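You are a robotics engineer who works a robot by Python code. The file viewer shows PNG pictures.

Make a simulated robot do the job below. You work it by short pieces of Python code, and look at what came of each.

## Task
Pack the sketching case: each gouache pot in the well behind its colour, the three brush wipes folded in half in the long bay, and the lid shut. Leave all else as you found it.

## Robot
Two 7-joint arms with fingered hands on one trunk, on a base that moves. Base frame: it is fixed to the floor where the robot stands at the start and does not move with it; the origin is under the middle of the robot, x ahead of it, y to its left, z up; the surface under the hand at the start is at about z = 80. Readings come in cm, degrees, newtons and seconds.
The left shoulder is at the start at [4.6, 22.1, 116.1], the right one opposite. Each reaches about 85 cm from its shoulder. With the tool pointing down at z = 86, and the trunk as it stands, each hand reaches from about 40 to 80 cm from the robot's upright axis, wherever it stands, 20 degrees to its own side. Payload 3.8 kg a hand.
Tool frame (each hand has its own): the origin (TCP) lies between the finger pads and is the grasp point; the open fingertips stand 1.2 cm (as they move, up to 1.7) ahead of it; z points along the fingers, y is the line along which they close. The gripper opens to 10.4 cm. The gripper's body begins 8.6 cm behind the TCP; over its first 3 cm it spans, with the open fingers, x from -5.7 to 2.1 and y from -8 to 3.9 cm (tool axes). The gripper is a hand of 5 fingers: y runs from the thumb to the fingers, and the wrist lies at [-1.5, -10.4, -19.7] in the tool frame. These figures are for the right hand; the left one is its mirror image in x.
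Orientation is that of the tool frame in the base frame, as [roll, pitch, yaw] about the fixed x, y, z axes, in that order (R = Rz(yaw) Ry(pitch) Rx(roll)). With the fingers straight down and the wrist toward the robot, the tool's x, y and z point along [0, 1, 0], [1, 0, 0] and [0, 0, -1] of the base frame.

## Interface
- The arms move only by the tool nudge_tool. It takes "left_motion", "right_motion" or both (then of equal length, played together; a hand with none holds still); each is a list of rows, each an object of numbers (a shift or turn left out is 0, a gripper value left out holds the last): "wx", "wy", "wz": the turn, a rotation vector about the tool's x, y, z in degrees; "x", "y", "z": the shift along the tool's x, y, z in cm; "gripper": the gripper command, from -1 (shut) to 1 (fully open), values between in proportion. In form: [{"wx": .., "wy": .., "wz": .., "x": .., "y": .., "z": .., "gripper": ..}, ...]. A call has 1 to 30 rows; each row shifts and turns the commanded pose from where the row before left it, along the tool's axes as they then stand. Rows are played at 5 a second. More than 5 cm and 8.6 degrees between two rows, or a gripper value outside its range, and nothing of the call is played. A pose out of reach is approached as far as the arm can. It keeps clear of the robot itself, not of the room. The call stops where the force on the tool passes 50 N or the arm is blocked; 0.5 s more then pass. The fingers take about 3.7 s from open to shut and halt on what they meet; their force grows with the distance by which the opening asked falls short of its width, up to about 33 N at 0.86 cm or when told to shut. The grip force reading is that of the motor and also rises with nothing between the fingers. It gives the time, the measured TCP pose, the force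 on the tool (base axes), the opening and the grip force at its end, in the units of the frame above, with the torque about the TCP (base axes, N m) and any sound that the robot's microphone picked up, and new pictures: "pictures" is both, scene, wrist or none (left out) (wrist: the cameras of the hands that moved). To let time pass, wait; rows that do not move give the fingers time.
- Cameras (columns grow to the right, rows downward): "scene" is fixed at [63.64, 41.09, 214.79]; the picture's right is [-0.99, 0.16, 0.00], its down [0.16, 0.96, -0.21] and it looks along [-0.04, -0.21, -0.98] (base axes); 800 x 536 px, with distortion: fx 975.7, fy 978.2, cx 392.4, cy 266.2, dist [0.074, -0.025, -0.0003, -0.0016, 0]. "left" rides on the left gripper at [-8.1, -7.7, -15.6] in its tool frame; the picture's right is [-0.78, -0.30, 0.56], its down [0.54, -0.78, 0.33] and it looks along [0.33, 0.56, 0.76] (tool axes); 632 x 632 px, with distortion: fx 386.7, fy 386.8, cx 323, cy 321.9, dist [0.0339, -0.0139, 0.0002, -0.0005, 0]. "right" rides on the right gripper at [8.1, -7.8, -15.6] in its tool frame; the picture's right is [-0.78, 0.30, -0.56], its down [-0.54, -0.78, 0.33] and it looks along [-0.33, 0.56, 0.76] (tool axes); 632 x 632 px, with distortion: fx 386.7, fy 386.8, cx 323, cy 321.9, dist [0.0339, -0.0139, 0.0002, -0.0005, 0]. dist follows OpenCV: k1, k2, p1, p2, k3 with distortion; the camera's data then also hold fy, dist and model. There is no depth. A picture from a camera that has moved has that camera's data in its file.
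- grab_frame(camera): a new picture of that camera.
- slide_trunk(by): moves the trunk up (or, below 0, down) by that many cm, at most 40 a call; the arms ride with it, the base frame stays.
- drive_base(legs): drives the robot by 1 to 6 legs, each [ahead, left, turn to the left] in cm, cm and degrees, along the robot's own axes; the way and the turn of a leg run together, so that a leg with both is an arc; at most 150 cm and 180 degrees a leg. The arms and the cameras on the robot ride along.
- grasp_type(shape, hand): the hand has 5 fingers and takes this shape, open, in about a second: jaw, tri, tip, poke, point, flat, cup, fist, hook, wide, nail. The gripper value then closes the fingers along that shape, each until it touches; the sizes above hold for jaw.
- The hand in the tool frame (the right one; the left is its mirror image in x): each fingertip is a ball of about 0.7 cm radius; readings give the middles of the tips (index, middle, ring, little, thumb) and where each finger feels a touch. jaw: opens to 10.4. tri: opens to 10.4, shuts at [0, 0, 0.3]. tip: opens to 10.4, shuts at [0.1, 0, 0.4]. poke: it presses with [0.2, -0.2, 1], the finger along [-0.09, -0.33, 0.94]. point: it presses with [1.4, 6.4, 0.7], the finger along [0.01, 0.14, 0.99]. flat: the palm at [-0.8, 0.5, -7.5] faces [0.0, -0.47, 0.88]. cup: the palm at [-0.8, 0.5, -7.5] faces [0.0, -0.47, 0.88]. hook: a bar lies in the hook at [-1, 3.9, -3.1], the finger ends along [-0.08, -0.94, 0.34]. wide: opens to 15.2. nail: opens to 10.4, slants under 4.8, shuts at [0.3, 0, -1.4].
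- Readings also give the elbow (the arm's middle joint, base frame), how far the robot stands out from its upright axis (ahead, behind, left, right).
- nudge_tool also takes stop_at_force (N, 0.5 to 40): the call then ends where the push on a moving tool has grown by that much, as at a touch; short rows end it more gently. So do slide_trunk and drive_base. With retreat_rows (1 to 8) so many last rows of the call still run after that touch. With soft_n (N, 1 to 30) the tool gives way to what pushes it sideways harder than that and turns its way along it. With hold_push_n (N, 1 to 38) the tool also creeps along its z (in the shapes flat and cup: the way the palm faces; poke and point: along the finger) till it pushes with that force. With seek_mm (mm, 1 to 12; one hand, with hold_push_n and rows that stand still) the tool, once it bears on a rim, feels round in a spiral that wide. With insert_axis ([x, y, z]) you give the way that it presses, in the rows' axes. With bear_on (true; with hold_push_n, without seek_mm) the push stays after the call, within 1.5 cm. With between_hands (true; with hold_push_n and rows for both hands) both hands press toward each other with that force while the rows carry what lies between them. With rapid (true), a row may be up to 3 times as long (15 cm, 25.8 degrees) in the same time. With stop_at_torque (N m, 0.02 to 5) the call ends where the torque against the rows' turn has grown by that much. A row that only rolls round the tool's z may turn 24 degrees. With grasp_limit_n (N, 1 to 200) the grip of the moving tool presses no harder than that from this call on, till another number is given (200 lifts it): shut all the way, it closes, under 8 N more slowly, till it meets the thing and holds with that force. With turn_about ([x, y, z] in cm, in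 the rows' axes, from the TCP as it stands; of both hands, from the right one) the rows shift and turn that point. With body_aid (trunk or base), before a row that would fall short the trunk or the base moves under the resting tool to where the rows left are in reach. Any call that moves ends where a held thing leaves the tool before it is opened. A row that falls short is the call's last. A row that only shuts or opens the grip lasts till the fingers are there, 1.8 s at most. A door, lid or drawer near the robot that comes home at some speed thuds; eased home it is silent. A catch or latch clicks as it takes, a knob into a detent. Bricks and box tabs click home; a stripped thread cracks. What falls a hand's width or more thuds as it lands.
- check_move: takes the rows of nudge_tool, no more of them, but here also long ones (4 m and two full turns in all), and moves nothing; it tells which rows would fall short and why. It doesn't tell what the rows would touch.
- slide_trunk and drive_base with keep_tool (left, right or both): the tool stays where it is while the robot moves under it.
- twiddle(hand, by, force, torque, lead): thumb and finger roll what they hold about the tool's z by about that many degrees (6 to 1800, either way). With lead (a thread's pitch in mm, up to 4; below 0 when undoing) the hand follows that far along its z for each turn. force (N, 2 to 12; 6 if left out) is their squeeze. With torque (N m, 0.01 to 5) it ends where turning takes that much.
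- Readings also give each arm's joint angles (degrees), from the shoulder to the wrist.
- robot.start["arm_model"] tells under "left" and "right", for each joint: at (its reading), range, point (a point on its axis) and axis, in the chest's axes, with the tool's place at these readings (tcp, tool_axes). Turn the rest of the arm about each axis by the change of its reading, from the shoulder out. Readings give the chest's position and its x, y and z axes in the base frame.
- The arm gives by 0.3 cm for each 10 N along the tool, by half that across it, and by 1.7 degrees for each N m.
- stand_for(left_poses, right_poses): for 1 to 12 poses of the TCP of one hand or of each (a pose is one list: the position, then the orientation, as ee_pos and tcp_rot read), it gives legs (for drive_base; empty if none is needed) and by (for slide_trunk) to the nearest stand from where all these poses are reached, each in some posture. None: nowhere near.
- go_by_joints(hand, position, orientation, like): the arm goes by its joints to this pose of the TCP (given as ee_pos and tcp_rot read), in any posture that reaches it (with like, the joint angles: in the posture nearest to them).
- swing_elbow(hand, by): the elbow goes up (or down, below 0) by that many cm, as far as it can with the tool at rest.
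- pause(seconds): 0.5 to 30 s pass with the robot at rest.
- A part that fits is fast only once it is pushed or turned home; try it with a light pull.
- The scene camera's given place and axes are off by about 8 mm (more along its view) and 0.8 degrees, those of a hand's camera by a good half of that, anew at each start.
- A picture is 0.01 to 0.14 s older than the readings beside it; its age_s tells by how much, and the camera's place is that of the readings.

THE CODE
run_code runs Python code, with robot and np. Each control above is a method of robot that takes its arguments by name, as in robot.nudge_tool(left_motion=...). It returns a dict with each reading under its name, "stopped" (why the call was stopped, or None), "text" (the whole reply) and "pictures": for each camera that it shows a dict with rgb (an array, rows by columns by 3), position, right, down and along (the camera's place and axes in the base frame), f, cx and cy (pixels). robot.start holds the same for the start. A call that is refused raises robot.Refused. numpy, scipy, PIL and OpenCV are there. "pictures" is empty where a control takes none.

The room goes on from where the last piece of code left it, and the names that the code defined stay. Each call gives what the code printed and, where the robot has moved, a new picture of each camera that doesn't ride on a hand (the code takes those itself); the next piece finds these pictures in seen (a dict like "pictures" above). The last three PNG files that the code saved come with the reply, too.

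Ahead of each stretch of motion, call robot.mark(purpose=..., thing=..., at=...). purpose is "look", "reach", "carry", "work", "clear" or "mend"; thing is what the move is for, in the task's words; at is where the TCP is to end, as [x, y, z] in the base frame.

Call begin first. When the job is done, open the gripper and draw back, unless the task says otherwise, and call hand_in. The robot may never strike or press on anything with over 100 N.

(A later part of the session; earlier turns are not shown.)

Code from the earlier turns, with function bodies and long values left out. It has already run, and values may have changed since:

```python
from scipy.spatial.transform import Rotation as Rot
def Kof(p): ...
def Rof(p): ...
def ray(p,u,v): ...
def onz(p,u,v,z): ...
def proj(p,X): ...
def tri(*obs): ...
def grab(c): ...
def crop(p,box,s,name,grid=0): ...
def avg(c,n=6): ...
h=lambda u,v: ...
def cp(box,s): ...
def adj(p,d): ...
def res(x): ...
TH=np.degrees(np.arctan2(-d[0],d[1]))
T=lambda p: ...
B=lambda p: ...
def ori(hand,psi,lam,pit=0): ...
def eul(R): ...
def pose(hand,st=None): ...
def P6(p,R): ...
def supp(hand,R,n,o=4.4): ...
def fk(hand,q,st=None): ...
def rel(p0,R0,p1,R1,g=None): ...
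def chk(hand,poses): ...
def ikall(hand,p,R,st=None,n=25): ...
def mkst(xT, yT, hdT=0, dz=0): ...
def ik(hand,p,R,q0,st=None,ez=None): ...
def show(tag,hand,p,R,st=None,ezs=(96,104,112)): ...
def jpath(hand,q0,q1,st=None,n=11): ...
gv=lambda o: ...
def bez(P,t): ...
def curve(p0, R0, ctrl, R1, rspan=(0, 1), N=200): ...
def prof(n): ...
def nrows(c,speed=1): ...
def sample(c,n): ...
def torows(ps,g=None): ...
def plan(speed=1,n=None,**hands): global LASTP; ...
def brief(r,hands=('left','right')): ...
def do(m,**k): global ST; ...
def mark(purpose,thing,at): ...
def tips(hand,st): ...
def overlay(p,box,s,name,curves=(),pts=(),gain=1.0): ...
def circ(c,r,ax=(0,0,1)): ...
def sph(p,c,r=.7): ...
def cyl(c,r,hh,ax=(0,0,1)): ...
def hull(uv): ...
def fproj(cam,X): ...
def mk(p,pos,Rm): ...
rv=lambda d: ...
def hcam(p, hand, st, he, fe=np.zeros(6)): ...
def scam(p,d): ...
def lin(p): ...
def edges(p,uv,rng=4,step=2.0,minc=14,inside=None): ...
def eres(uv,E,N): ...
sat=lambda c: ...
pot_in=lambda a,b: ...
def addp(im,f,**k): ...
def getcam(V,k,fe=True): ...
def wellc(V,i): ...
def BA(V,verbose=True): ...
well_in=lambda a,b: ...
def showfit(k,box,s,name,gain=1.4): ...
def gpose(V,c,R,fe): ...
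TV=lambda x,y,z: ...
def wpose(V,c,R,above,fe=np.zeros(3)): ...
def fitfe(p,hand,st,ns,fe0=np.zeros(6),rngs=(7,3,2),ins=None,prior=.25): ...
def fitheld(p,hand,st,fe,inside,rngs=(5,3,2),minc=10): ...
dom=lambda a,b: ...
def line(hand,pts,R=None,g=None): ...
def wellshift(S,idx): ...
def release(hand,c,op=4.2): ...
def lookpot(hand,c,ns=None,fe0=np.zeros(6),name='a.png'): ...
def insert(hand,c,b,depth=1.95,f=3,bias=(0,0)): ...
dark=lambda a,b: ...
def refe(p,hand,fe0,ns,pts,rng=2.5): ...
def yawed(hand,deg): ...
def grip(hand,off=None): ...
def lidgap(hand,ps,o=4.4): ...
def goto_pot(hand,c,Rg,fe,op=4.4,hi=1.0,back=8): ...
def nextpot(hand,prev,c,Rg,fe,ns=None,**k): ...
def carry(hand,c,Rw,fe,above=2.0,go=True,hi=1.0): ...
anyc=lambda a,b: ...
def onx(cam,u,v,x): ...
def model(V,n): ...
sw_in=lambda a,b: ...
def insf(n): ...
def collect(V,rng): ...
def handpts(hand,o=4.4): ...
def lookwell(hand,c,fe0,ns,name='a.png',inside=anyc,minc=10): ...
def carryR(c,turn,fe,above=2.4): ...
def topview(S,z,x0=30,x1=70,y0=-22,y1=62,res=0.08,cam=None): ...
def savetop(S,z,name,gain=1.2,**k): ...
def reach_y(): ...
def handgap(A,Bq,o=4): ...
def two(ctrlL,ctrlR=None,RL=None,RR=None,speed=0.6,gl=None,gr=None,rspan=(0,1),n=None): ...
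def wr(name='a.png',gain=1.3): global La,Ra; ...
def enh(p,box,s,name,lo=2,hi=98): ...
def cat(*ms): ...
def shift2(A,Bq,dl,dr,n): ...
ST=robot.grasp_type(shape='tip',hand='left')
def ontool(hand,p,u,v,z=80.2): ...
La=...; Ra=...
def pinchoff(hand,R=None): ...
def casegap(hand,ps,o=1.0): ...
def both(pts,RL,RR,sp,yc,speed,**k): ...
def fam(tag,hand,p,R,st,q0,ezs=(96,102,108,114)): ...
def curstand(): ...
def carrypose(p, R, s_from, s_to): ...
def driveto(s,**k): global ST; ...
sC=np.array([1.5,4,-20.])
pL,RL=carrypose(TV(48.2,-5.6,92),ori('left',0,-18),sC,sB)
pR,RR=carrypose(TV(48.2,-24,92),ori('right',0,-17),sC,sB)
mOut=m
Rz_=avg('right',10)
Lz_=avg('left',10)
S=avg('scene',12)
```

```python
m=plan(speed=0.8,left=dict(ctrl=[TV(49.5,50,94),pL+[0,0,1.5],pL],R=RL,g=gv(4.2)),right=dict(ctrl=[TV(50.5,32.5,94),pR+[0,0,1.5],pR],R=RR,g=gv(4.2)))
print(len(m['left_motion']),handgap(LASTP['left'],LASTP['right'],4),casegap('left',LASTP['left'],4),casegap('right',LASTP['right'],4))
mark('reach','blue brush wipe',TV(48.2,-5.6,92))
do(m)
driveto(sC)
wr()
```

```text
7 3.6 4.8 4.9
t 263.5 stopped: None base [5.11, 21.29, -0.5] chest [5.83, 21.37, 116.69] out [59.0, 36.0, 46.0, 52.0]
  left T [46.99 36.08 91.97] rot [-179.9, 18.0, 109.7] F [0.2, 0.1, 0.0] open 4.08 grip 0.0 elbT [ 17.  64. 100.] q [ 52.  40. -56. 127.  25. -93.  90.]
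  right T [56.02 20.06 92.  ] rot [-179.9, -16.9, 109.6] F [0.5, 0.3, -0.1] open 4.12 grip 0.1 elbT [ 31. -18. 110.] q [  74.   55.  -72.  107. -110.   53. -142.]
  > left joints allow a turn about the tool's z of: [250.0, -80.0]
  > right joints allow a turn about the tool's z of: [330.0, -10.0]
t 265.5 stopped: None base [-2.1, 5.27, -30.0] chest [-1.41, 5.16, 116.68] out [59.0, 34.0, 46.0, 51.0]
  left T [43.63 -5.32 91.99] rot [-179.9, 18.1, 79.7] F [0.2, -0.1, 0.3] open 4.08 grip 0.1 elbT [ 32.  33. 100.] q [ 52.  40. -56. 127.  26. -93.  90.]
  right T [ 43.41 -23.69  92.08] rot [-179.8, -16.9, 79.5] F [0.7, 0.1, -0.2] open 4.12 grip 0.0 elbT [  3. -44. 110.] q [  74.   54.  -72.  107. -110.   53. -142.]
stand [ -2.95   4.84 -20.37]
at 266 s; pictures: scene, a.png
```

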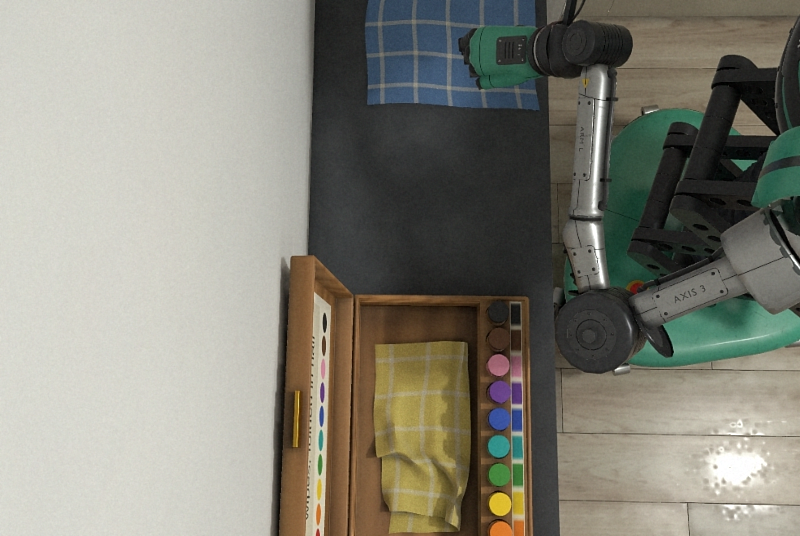

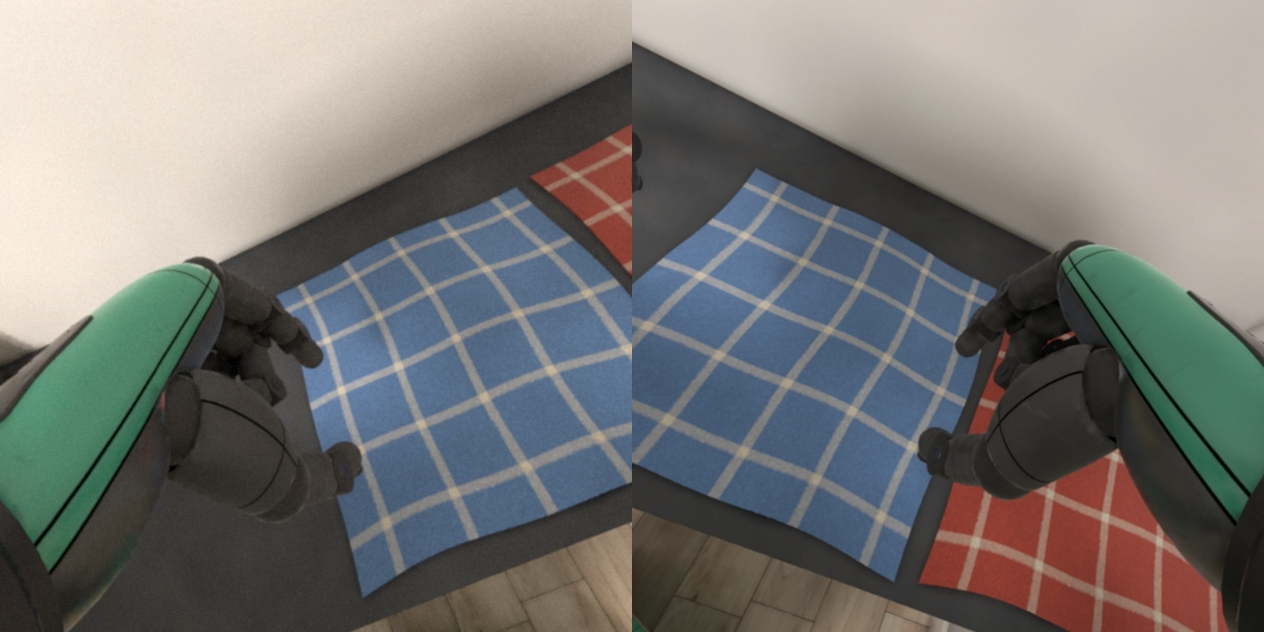

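```python
def driveto(s,**k):
    global ST
    bx,by,hd=ST['robot x, y, heading'];th=s[2]+TH-hd
    d=Rot.from_euler('z',-hd-th/2,degrees=True).as_matrix()@(TV(s[0],s[1],0)-[bx,by,0])
    if abs(th)>0.5: d=d*np.radians(th/2)/np.sin(np.radians(th/2))
    ST=robot.drive_base(legs=[[float(d[0]),float(d[1]),float(th)]],**k);brief(ST);print('stand',curstand().round(2))
overlay(La,(260,170,632,610),2.5,'b.png',gain=1.3)
overlay(Ra,(0,150,400,610),2.5,'d.png',gain=1.3)
```

```text
at 266 s; pictures: b.png, d.png
```

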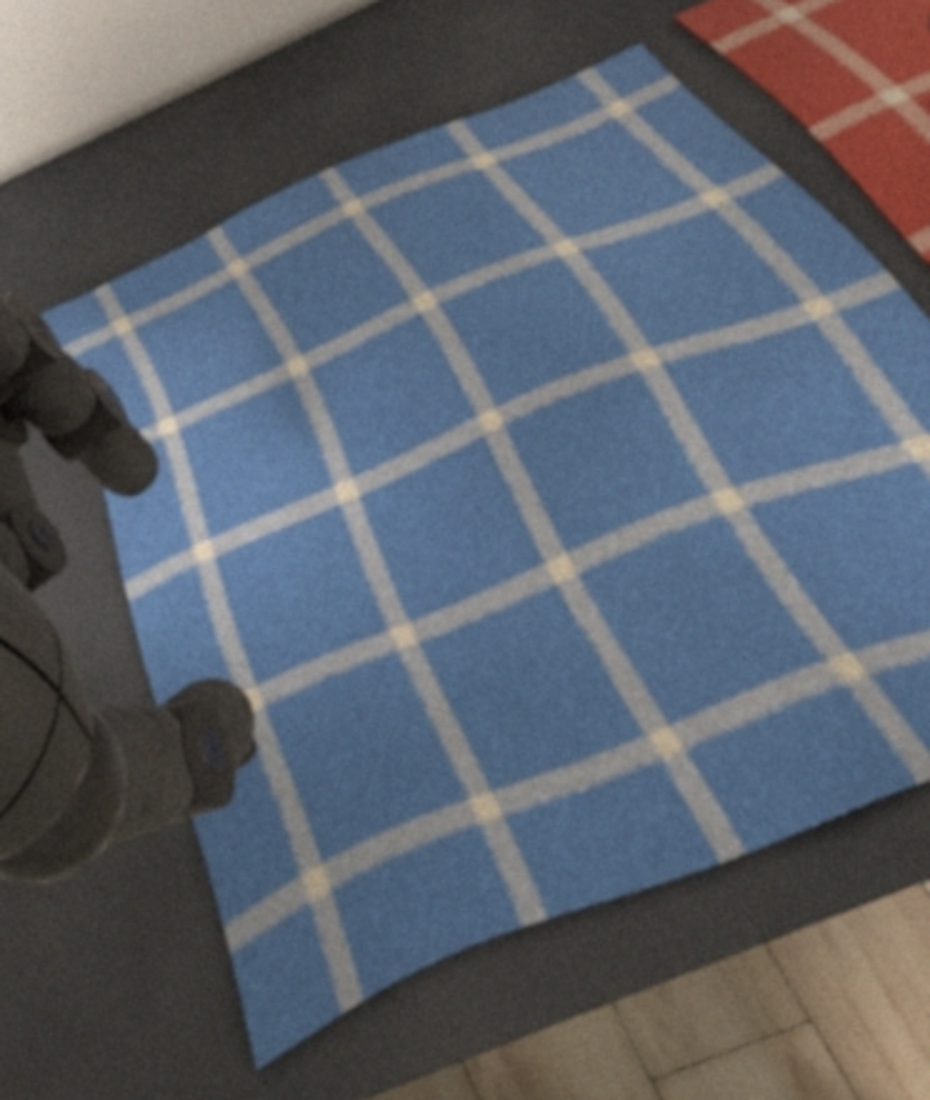

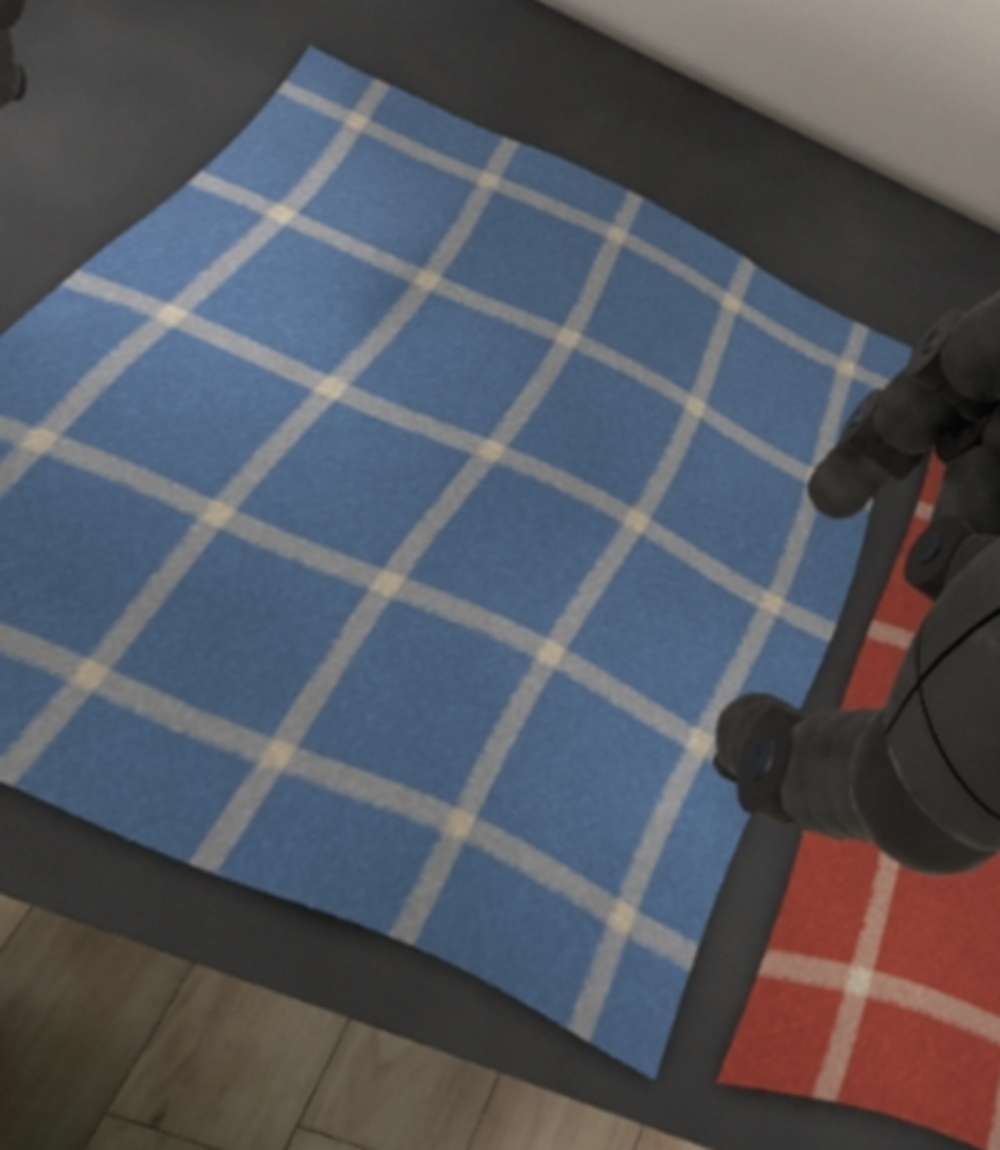

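```python
fL=cp((260,170),2.5);fR=cp((0,150),2.5)
wl=lambda X,Y,z=80.3:(ontool('left',La,*fL(X,Y),z)+T(pose('left')[0])).round(2)
wrr=lambda X,Y,z=80.3:(ontool('right',Ra,*fR(X,Y),z)+T(pose('right')[0])).round(2)
for nm,a,b in [('C1',(203,551),(171,316)),('C2',(346,490),(331,388)),('C3',(491,420),(490,450)),('C4',(646,358),(636,520)),('C5',(819,308),(770,602)),('farL',(43,316),(311,45)),('nearL',(257,1070),None),('nearR',None,(656,1080)),('farR',(641,44),None),('Cl',(128,590),(70,279)),('Cr',(892,280),(830,633)),('A5',(618,108),(848,368)),('E5',None,(621,917)),('redNL',None,(719,1082)),('redFL',(675,18),None),('redCl',(918,250),(870,630))]:
    print(nm,wl(*a) if a else None,wrr(*b) if b else None)
```

```text
C1 [48.91 -5.12 80.2 ] [48.97 -4.92 80.37]
C2 [ 48.83 -10.17  80.2 ] [48.85 -9.9  80.37]
C3 [ 49.01 -15.28  80.2 ] [ 49.04 -14.94  80.37]
C4 [ 48.81 -20.36  80.2 ] [ 48.8  -19.99  80.37]
C5 [ 48.04 -25.38  80.2 ] [ 48.01 -24.98  80.37]
farL [60.87 -2.55 80.2 ] [61.15 -2.12 80.37]
nearL [35.62 -1.68 80.2 ] None
nearR None [ 35.21 -26.19  80.37]
farR [ 60.4  -27.36  80.2 ] None
Cl [48.73 -2.35 80.2 ] [48.79 -2.06 80.37]
Cr [ 47.92 -27.56  80.2 ] [ 47.85 -27.17  80.37]
A5 [ 58.15 -25.1   80.2 ] [ 58.04 -24.86  80.37]
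E5 None [ 38.22 -23.97  80.37]
redNL None [ 35.61 -27.75  80.37]
redFL [ 60.84 -28.96  80.2 ] None
redCl [ 48.47 -28.78  80.2 ] [ 48.5  -28.43  80.37]
at 266 s; pictures: none, as the robot has not moved
```

```python
gL=TV(48.5,-5.0,81.8);gR=TV(47.75,-24.5,81.8)
RL=ori('left',0,-19,0);RR=ori('right',-3,-17,0)
m=plan(speed=0.6,left=dict(ctrl=[gL+[0,0,5],gL],R=RL),right=dict(ctrl=[gR+[0,0,5],gR],R=RR))
print(len(m['left_motion']),handgap(LASTP['left'],LASTP['right'],4))
c=robot.check_move(**m)['text'];print(c[:30])
if c.startswith('every row'):
    mark('reach','blue brush wipe',gL)
    do(m)
    for hd in ('left','right'): print([T(t).round(2) for t in tips(hd,ST)[[0,4]]])
    wr()
```

```text
7 5.3
every row is in reach
left fin
t 267.9 stopped: None base [-2.12, 5.22, -30.0] chest [-1.51, 4.97, 116.71] out [63.0, 34.0, 47.0, 48.0]
  left T [48.52 -5.06 81.81] rot [179.8, 18.8, 80.5] F [0.1, -0.1, 0.3] open 4.08 grip 0.1 elbT [30. 35. 98.] q [ 45.  41. -59. 113.  17. -74.  89.]
  right T [ 47.69 -24.69  81.7 ] rot [179.9, -17.2, 77.5] F [0.8, 0.1, -0.2] open 4.12 grip 0.0 elbT [  6. -42. 106.] q [  67.   45.  -76.   90. -116.   42. -146.]
  > left joints allow a turn about the tool's z of: [60.0, -100.0]
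  > right joints allow a turn about the tool's z of: [130.0, -10.0]
[array([51.28, -5.19, 81.43]), array([45.64, -5.14, 81.52])]
[array([ 50.53, -24.65,  81.34]), array([ 44.73, -24.5 ,  81.38])]
at 268 s; pictures: scene, a.png
```

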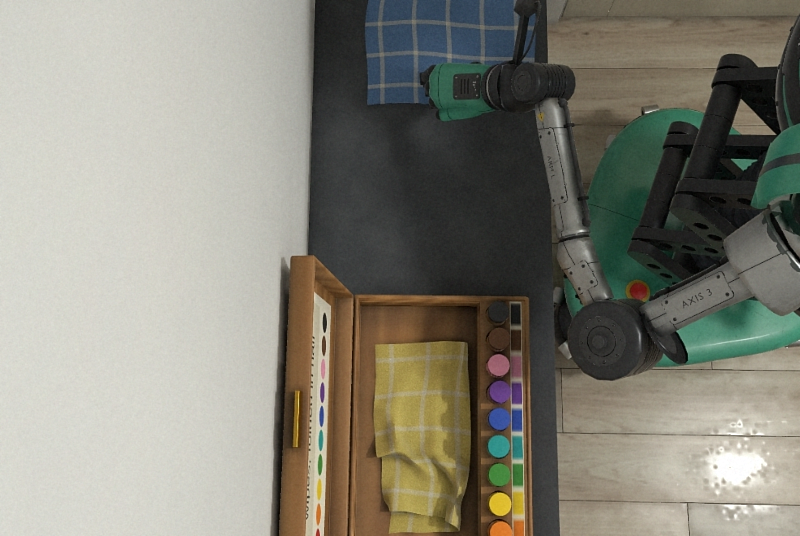

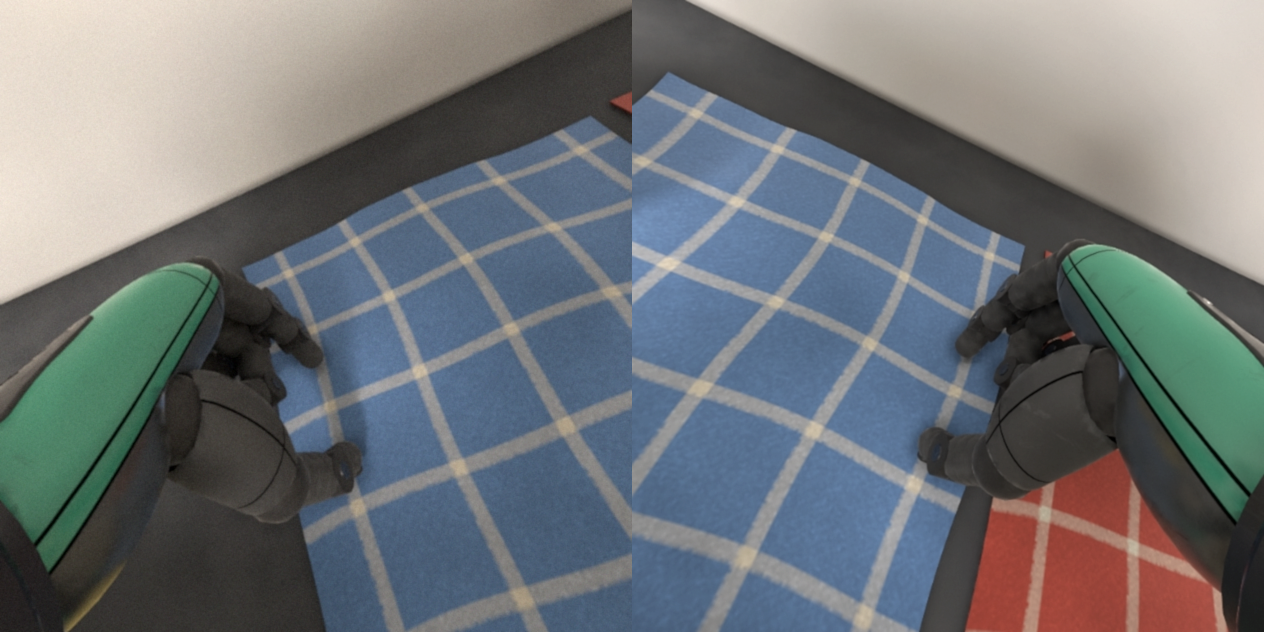

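```python
print(ontool('left',La,331,406),ontool('right',Ra,323,394))
mark('reach','blue brush wipe',gL-[0,0,0.5])
do({'left_motion':[{}]*5,'right_motion':[{}]*5},hold_push_n=12)
do({'left_motion':[{'gripper':-1}],'right_motion':[{'gripper':-1}]},hold_push_n=12,grasp_limit_n=15)
for hd in ('left','right'):
    tp=np.array(ST[hd+'_fingertips']);print(tp[[0,4]],np.linalg.norm(tp[0]-tp[4]))
wr(gain=1.5)
```

```text
[ 0.28 -0.15 -1.71] [ 0.26 -0.41 -1.43]
t 269.4 stopped: None base [-2.12, 5.22, -30.0] chest [-1.77, 5.12, 116.71] out [63.0, 34.0, 46.0, 48.0]
  left T [48.42 -5.38 81.17] rot [180.0, 19.0, 80.4] F [1.2, 4.0, 12.9] open 4.15 grip 0.1 elbT [30. 34. 98.] q [ 44.  40. -60. 111.  17. -73.  89.]
  right T [ 47.76 -24.46  81.51] rot [179.8, -17.1, 77.6] F [-0.8, -3.5, 12.8] open 3.95 grip 0.0 elbT [  6. -42. 105.] q [  67.   44.  -76.   89. -116.   42. -146.]
  > left_mean force: [0.67, 2.2, 8.17]
  > left_touch: [-, -, -, -, [0.65, -3.09, 1.1]]
  > right_mean force: [-0.43, -2.57, 8.83]
  > right_touch: [-, -, -, -, [-0.71, -3.13, 1.11]]
  > left joints allow a turn about the tool's z of: [60.0, -110.0]
  > right joints allow a turn about the tool's z of: [130.0, -10.0]
t 274.6 stopped: None base [-2.13, 5.22, -30.0] chest [-1.9, 5.12, 116.73] out [63.0, 34.0, 46.0, 48.0]
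  left T [48.14 -5.62 81.2 ] rot [179.8, 19.3, 80.3] F [-4.5, 0.6, 12.9] open 0.0 grip 14.9 elbT [30. 34. 98.] q [ 44.  40. -60. 111.  16. -73.  90.]
  right T [ 47.6  -24.19  81.4 ] rot [179.1, -17.3, 77.9] F [-3.8, 0.3, 13.0] open 0.17 grip 14.7 elbT [  6. -42. 105.] q [  67.   44.  -76.   89. -117.   41. -145.]
  > right_touch: [-, -, -, -, [-0.6, -0.31, 0.98]]
  > left joints allow a turn about the tool's z of: [60.0, -110.0]
  > right joints allow a turn about the tool's z of: [130.0, -10.0]
[[-0.18 -0.48  0.15]
 [ 0.05 -1.37  0.37]] 0.9451983918733676
[[0.02 1.58 0.28]
 [0.08 0.11 0.25]] 1.4715298162116865
at 275 s; pictures: scene, a.png
```

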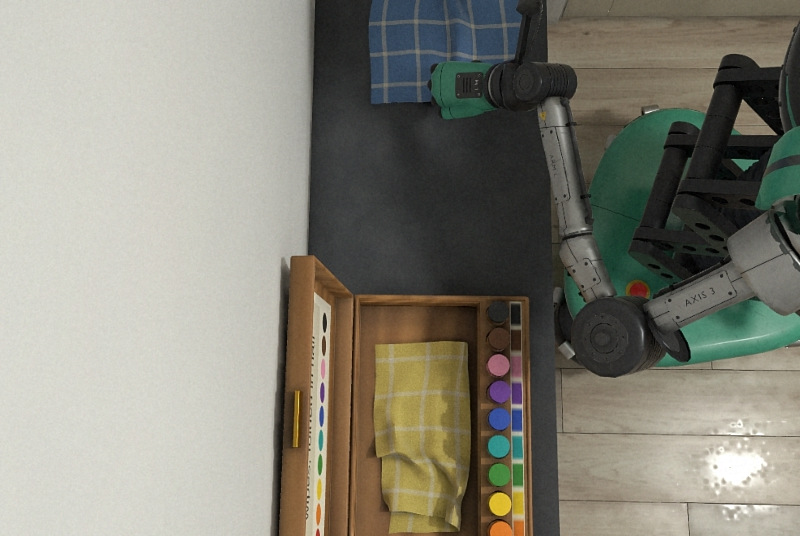

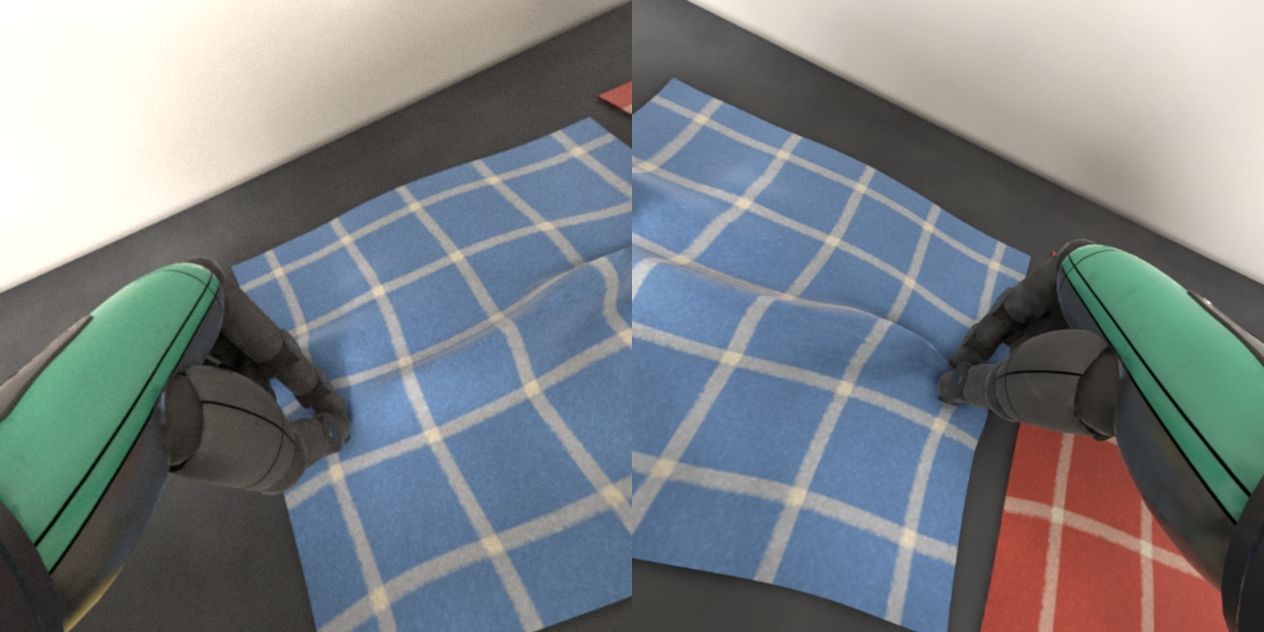

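```python
p0=pose('left')[0]
RL=ori('left',0,-19,-1.8)
m=plan(n=6,left=dict(ctrl=[p0+[0,0,1.5],TV(48.6,-5.0,83.0)],R=RL))
for i,r in enumerate(m['left_motion']):
    if i>=2: r['gripper']=gv(4.2)
mark('mend','blue brush wipe',TV(48.6,-5,81.3))
do(m)
print([T(t).round(2) for t in tips('left',ST)[[0,4]]])
wr(gain=1.5)
overlay(La,(230,230,560,632),3,'b.png',gain=1.5)
```

```text
t 277.0 stopped: None base [-2.12, 5.22, -30.0] chest [-1.75, 5.07, 116.71] out [63.0, 34.0, 47.0, 48.0]
  left T [48.93 -4.94 82.13] rot [-178.3, 18.8, 80.8] F [-0.2, -0.1, 0.9] open 4.1 grip 0.1 elbT [30. 34. 98.] q [ 45.  40. -58. 111.  21. -74.  87.]
  > right_touch: [-, -, -, -, [-0.59, -0.34, 1.09]]
  > left joints allow a turn about the tool's z of: [60.0, -110.0]
[array([51.62, -5.11, 81.72]), array([46.02, -5.02, 81.92])]
at 277 s; pictures: scene, a.png, b.png
```

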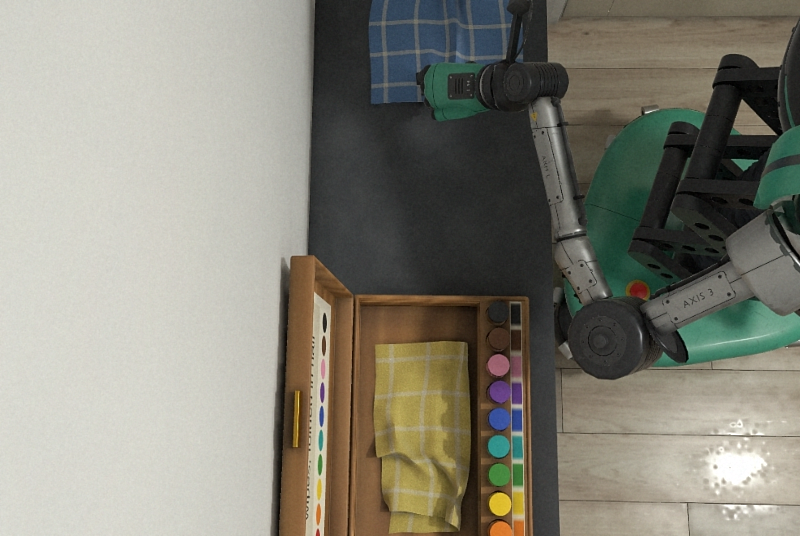

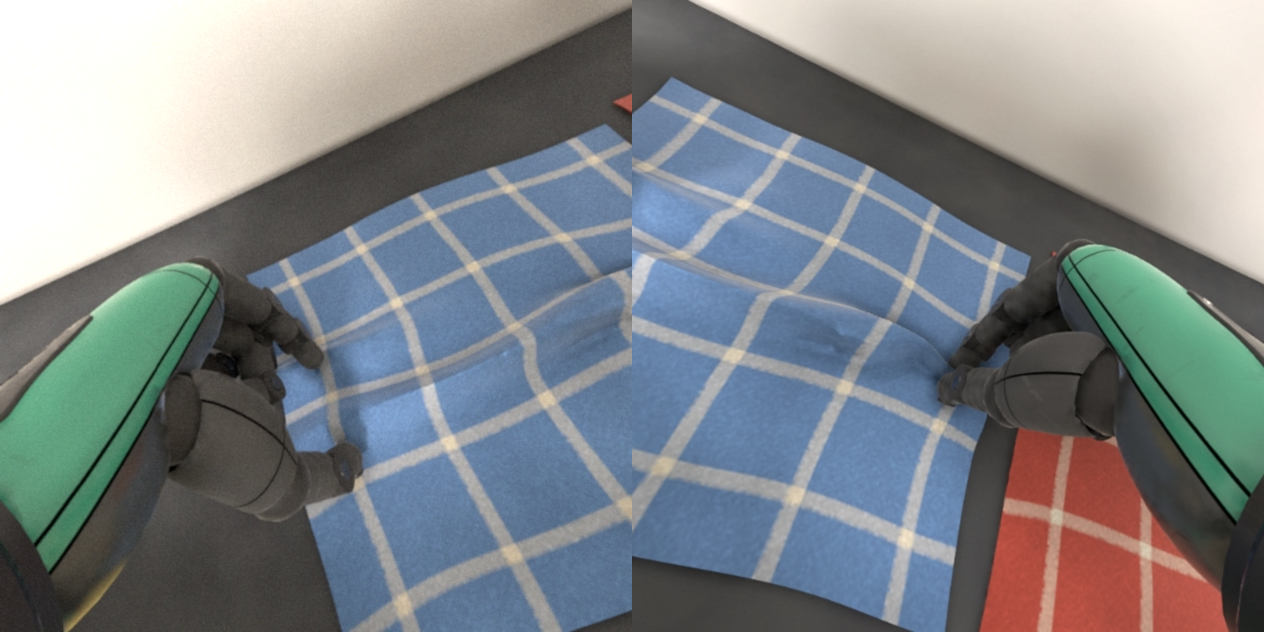

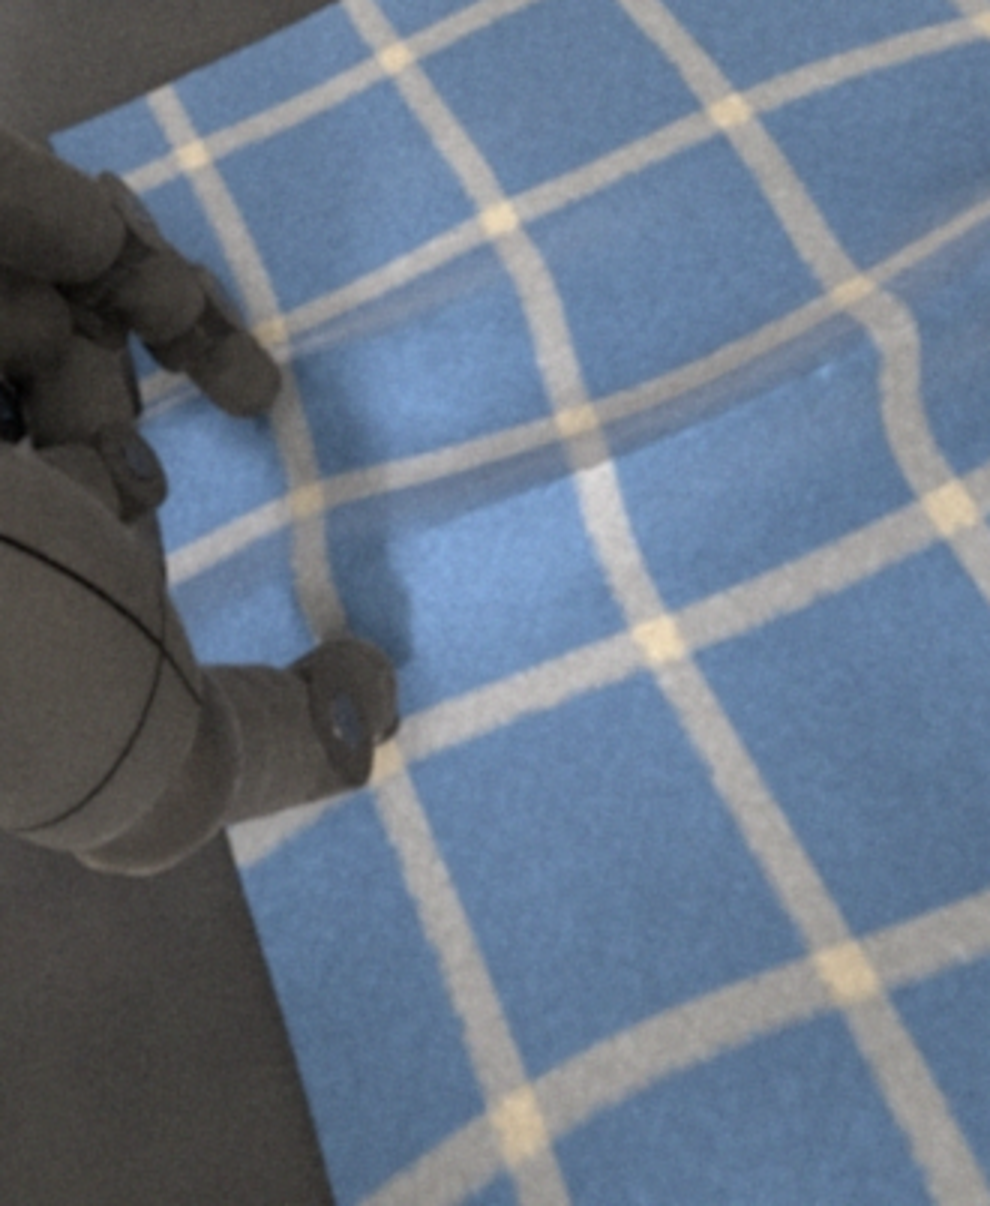

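```python
c=ontool('left',La,332,396,80.5)+T(pose('left')[0]);print(c,ontool('left',La,357,484)+T(pose('left')[0]),ontool('left',La,320,342)+T(pose('left')[0]))
goal=TV(c[0]-0.35,-5.0,81.7)
m=line('left',[goal])
mark('reach','blue brush wipe',goal-[0,0,0.4])
do(cat(m,{'left_motion':[{}]*5}),hold_push_n=15)
print([T(t).round(2) for t in tips('left',ST)[[0,4]]],ST['left_fingertips'])
```

```text
[49.68 -5.32 80.4 ] [45.2  -4.97 80.1 ] [53.21 -5.7  80.1 ]
t 278.8 stopped: None base [-2.12, 5.22, -30.0] chest [-1.85, 5.17, 116.73] out [63.0, 34.0, 46.0, 48.0]
  left T [49.43 -5.26 81.14] rot [-179.2, 18.8, 80.9] F [-0.6, 5.0, 14.0] open 4.17 grip 0.1 elbT [30. 34. 98.] q [ 44.  39. -58. 109.  19. -72.  87.]
  > left_mean force: [0.13, 3.92, 11.92]
  > left_touch: [[0.47, 2.81, 1.08], -, -, -, -]
  > right_mean force: [-3.07, -0.69, 13.21]
  > right_touch: [-, -, -, -, [-0.57, -0.26, 1.01]]
  > left joints allow a turn about the tool's z of: [60.0, -110.0]
[array([52.12, -5.42, 80.77]), array([46.6 , -5.35, 81.  ])] [[-0.05, 2.7, 0.37], [0.86, -0.31, -4.8], [2.57, -0.73, -5.64], [3.59, -0.87, -6.15], [-0.01, -2.83, 0.19]]
at 279 s; pictures: scene
```

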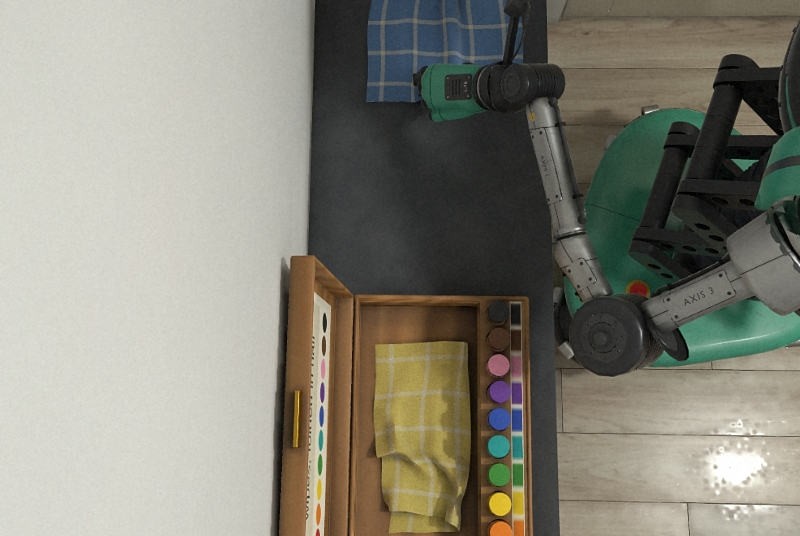

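```python
R=pose('left')[1];print(R.T@np.array(ST['left_force']),R.T@np.array(ST['left_torque']))
do({'left_motion':[{'gripper':-1}]},hold_push_n=14,grasp_limit_n=15)
for hd in ('left','right'):
    tp=np.array(ST[hd+'_fingertips']);print(tp[[0,4]],np.linalg.norm(tp[0]-tp[4]))
wr(gain=1.5)
overlay(La,(230,230,560,632),3,'b.png',gain=1.5)
```

```text
[  0.07  -1.59 -14.79] [-0.32  0.05 -0.01]
t 281.3 stopped: None base [-2.13, 5.22, -30.0] chest [-1.8, 5.13, 116.73] out [63.0, 34.0, 46.0, 48.0]
  left T [49.5  -5.41 80.89] rot [-178.6, 18.9, 80.9] F [2.3, 2.1, 10.6] open 1.8 grip 15.3 elbT [30. 34. 98.] q [ 44.  39. -58. 108.  19. -72.  87.]
  > left_touch: [[0.35, 1.05, 0.89], -, -, -, -]
  > right_touch: [-, -, -, -, [-0.58, -0.33, 1.13]]
  > left joints allow a turn about the tool's z of: [60.0, -110.0]
[[-0.17  1.03  0.1 ]
 [-0.08 -0.5  -0.09]] 1.5443768970040959
[[-0.02  1.36  0.31]
 [ 0.07 -0.03  0.33]] 1.3930541985149036
at 281 s; pictures: scene, a.png, b.png
```

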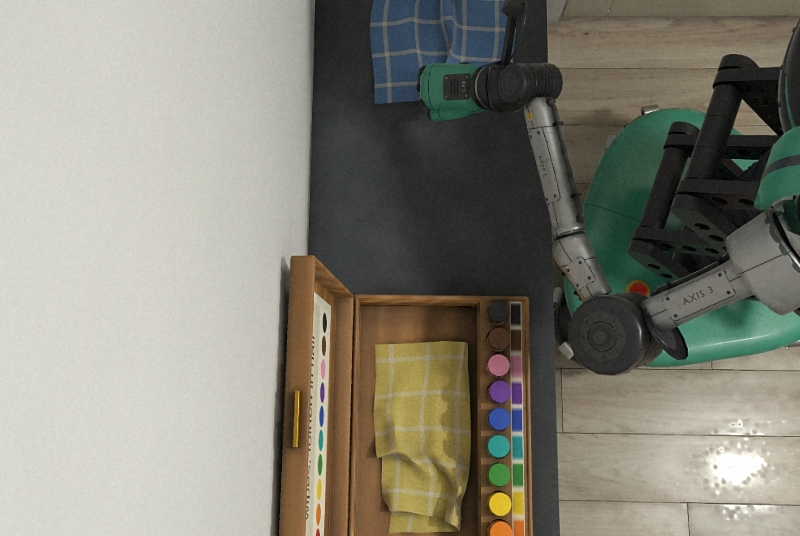

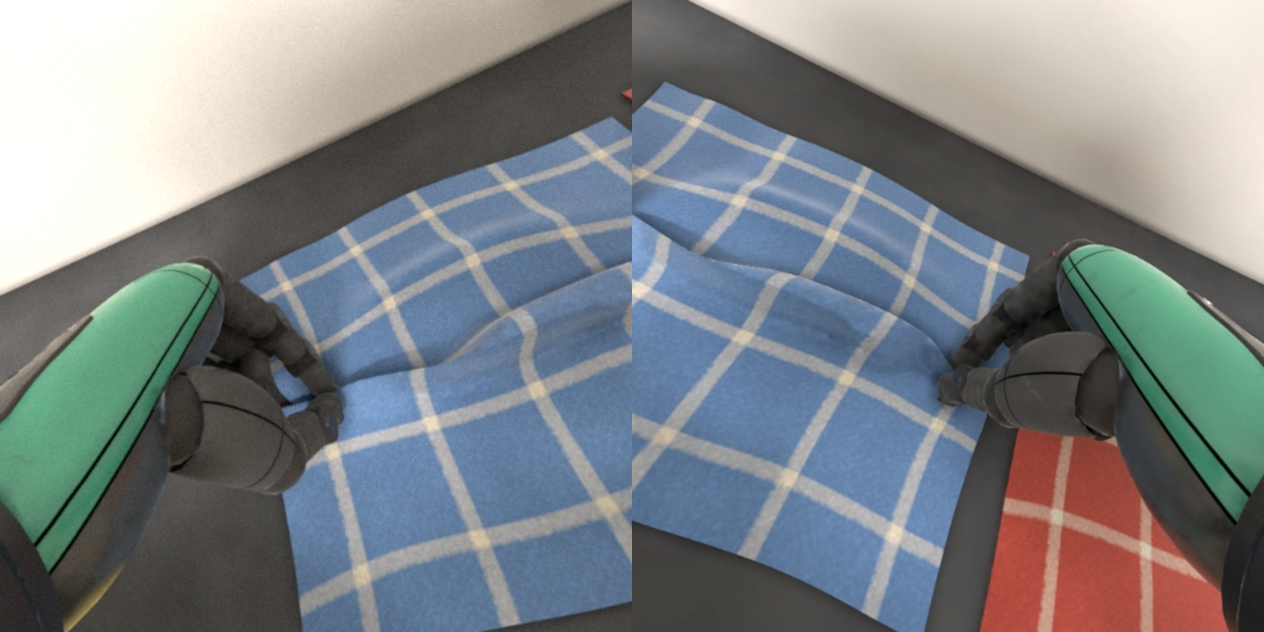

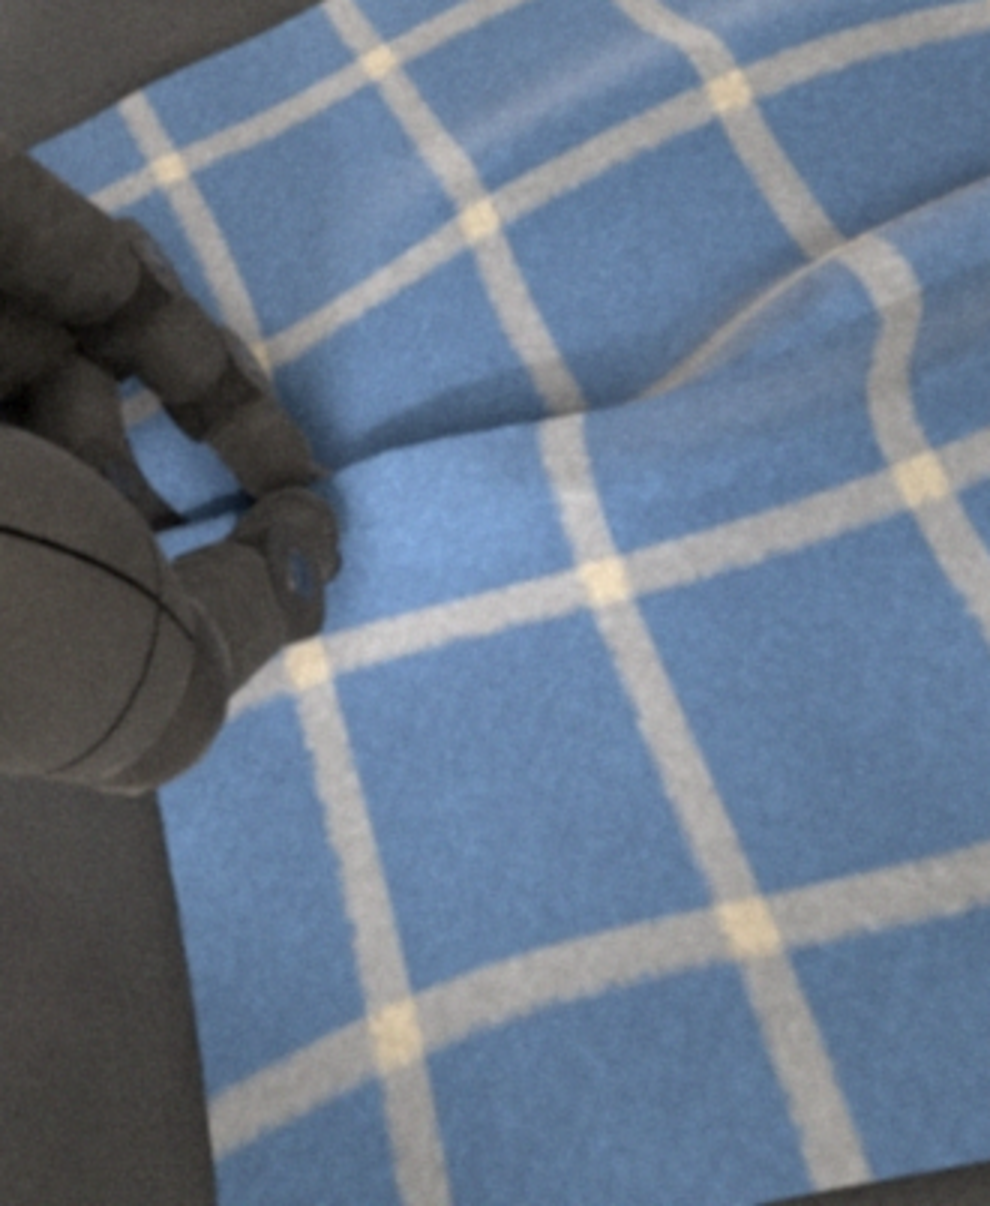

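```python
pl=pose('left')[0];pr=pose('right')[0]
zs=[0.5,1.1,1.8,2.6,3.5,4.5,5.6]
m={**line('left',[pl+TV(-0.6*z/5.6,-0.1*z/5.6,z*1.08) for z in zs]),**line('right',[pr+TV(0.3*z/5.6,0.1*z/5.6,z) for z in zs])}
mark('work','blue brush wipe',pl+[0,0,5.6])
do(m)
for hd in ('left','right'):
    tp=np.array(ST[hd+'_fingertips']);print(tp[[0,4]],np.linalg.norm(tp[0]-tp[4]))
wr(gain=1.5)
```

```text
t 283.8 stopped: None base [-2.12, 5.22, -30.0] chest [-1.51, 4.94, 116.7] out [63.0, 34.0, 46.0, 48.0]
  left T [48.78 -5.58 86.45] rot [-178.0, 18.7, 81.1] F [0.3, 0.0, -0.1] open 0.82 grip 6.5 elbT [31. 34. 99.] q [ 48.  39. -55. 115.  24. -81.  85.]
  right T [ 48.08 -24.13  86.09] rot [179.9, -17.2, 77.6] F [0.8, -0.2, -0.3] open 0.2 grip 7.3 elbT [  6. -42. 107.] q [  71.   45.  -74.   93. -114.   47. -144.]
  > left joints allow a turn about the tool's z of: [230.0, -100.0]
  > right joints allow a turn about the tool's z of: [140.0, -10.0]
[[-0.07  0.9   0.28]
 [-0.13 -0.47  0.18]] 1.3749545447032059
[[-0.02  1.36  0.31]
 [-0.05  0.    0.32]] 1.360367597379473
at 284 s; pictures: scene, a.png
```

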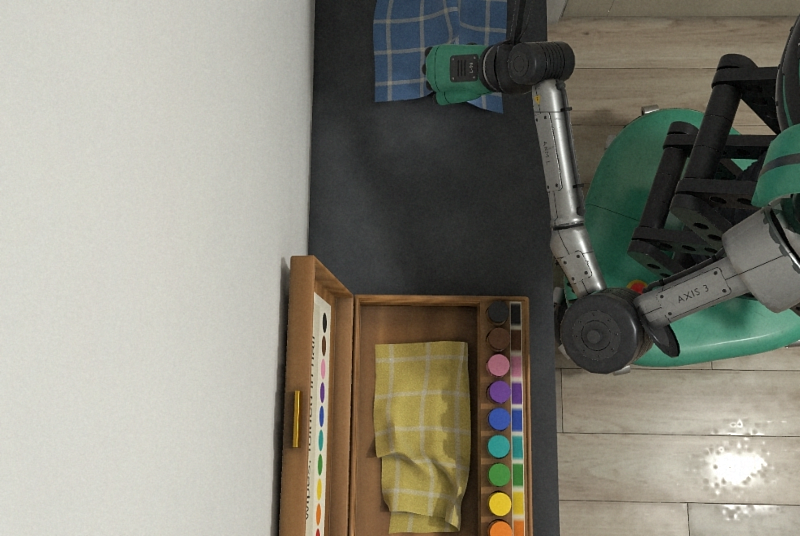

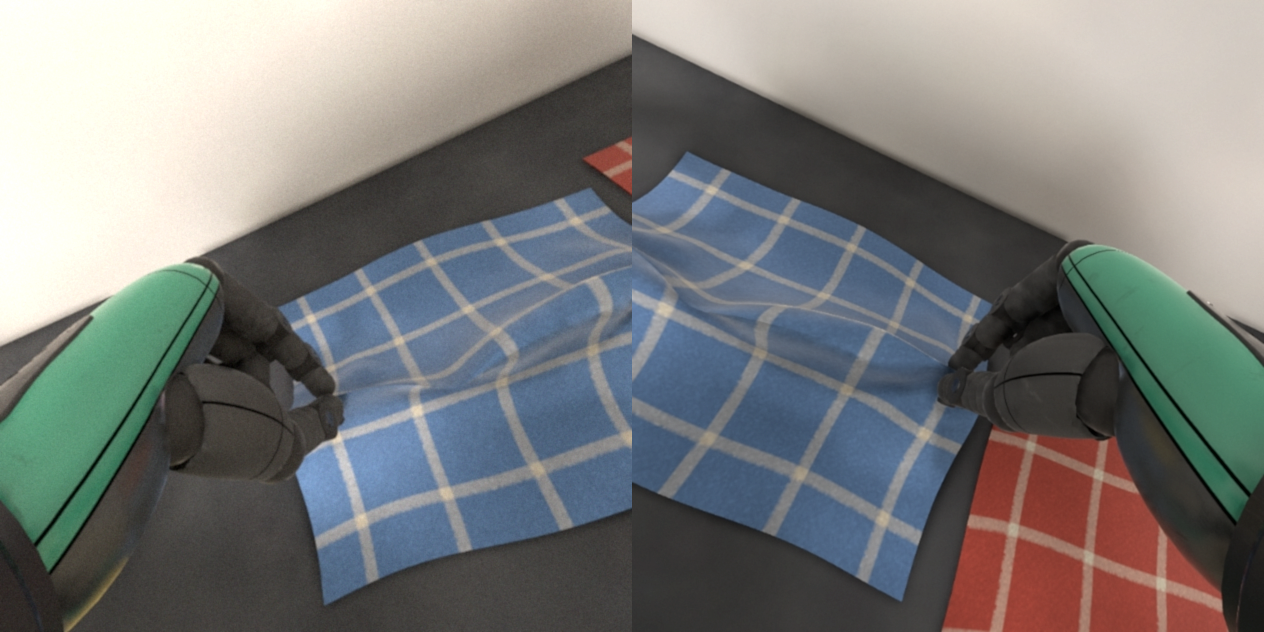

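```python
sB=np.array([1.5,21.8,9.]);s0=curstand()
RLb=ori('left',0,-17,3);RRb=ori('right',3,-17,0);sp=18.6
pL,RL=carrypose(TV(52.5,45.4+sp/2,101.0)-pinchoff('left',RLb),RLb,sB,s0)
pR,RR=carrypose(TV(52.5,45.4-sp/2,101.0)-pinchoff('right',RRb),RRb,sB,s0)
pl=pose('left')[0];pr=pose('right')[0]
m=plan(speed=0.4,left=dict(ctrl=[pl+[0,0,9],pl+[0,0,15],pL],R=RL,rspan=(0.3,1)),right=dict(ctrl=[pr+[0,0,9],pr+[0,0,15],pR],R=RR,rspan=(0.3,1)))
print(len(m['left_motion']),handgap(LASTP['left'],LASTP['right'],0))
for a,b in zip(LASTP['left'],LASTP['right']): print(T(a[0]).round(1),T(b[0]).round(1),np.linalg.norm(a[0]+pinchoff('left',a[1])-b[0]-pinchoff('right',b[1])).round(2))
c=robot.check_move(**m)['text'];print(c[:30])
# sweep during the drive
for u in np.linspace(0,1,9):
    s=s0+(sB-s0)*u
    a=carrypose(pL,RL,s0,s);b=carrypose(pR,RR,s0,s);print(T(a[0]).round(1),T(b[0]).round(1),lidgap('left',[a],0),lidgap('right',[b],0))
```

```text
17 5.2
[48.8 -5.6 86.4] [ 48.1 -24.1  86.1] 18.36
[48.8 -5.6 87.1] [ 48.1 -24.1  86.7] 18.36
[48.8 -5.6 88.3] [ 48.1 -24.1  88. ] 18.36
[48.8 -5.5 90.1] [ 48.1 -24.1  89.7] 18.36
[48.9 -5.4 91.9] [ 48.1 -24.   91.5] 18.34
[49.  -5.2 93.6] [ 48.1 -23.7  93.3] 18.3
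[49.3 -4.8 95.3] [ 48.1 -23.2  95. ] 18.25
[49.7 -4.  96.9] [ 48.1 -22.4  96.6] 18.18
[50.3 -3.  98.2] [ 48.  -21.2  97.9] 18.1
[51.1 -1.8 99.2] [ 48.  -19.7  99. ] 18.03
[52.  -0.4 99.9] [ 48.  -18.1  99.7] 17.97
[ 52.8   1.1 100.4] [ 48.  -16.4 100.3] 17.96
[ 53.8   2.6 100.8] [ 48.  -14.7 100.7] 17.98
[ 54.7   4.1 101. ] [ 47.9 -12.9 101. ] 18.06
[ 55.6   5.6 101.1] [ 47.9 -11.2 101.2] 18.19
[ 56.5   7.1 101.2] [ 47.9  -9.4 101.3] 18.36
[ 57.2   8.2 101.2] [ 47.9  -8.1 101.3] 18.51
[ 57.5   8.7 101.2] [ 47.9  -7.5 101.3] 18.6
every row is in reach
left fin
[ 57.5   8.7 101.2] [ 47.9  -7.5 101.3] 11.4 35.0
[ 57.7  14.7 101.2] [ 49.1  -2.1 101.3] 6.3 30.8
[ 57.6  20.7 101.2] [ 50.1   3.3 101.3] 2.7 26.8
[ 57.3  26.6 101.2] [ 50.9   8.8 101.3] 2.8 21.5
[ 56.8  32.4 101.2] [ 51.5  14.3 101.3] 3.4 16.2
[ 56.   38.2 101.2] [ 51.9  19.8 101.3] 4.3 11.6
[ 55.   43.9 101.2] [ 52.1  25.2 101.3] 5.4 8.5
[ 53.7  49.4 101.2] [ 52.1  30.6 101.3] 6.6 8.1
[ 52.3  54.9 101.2] [ 51.8  36.  101.3] 8.1 8.4
at 284 s; pictures: scene
```

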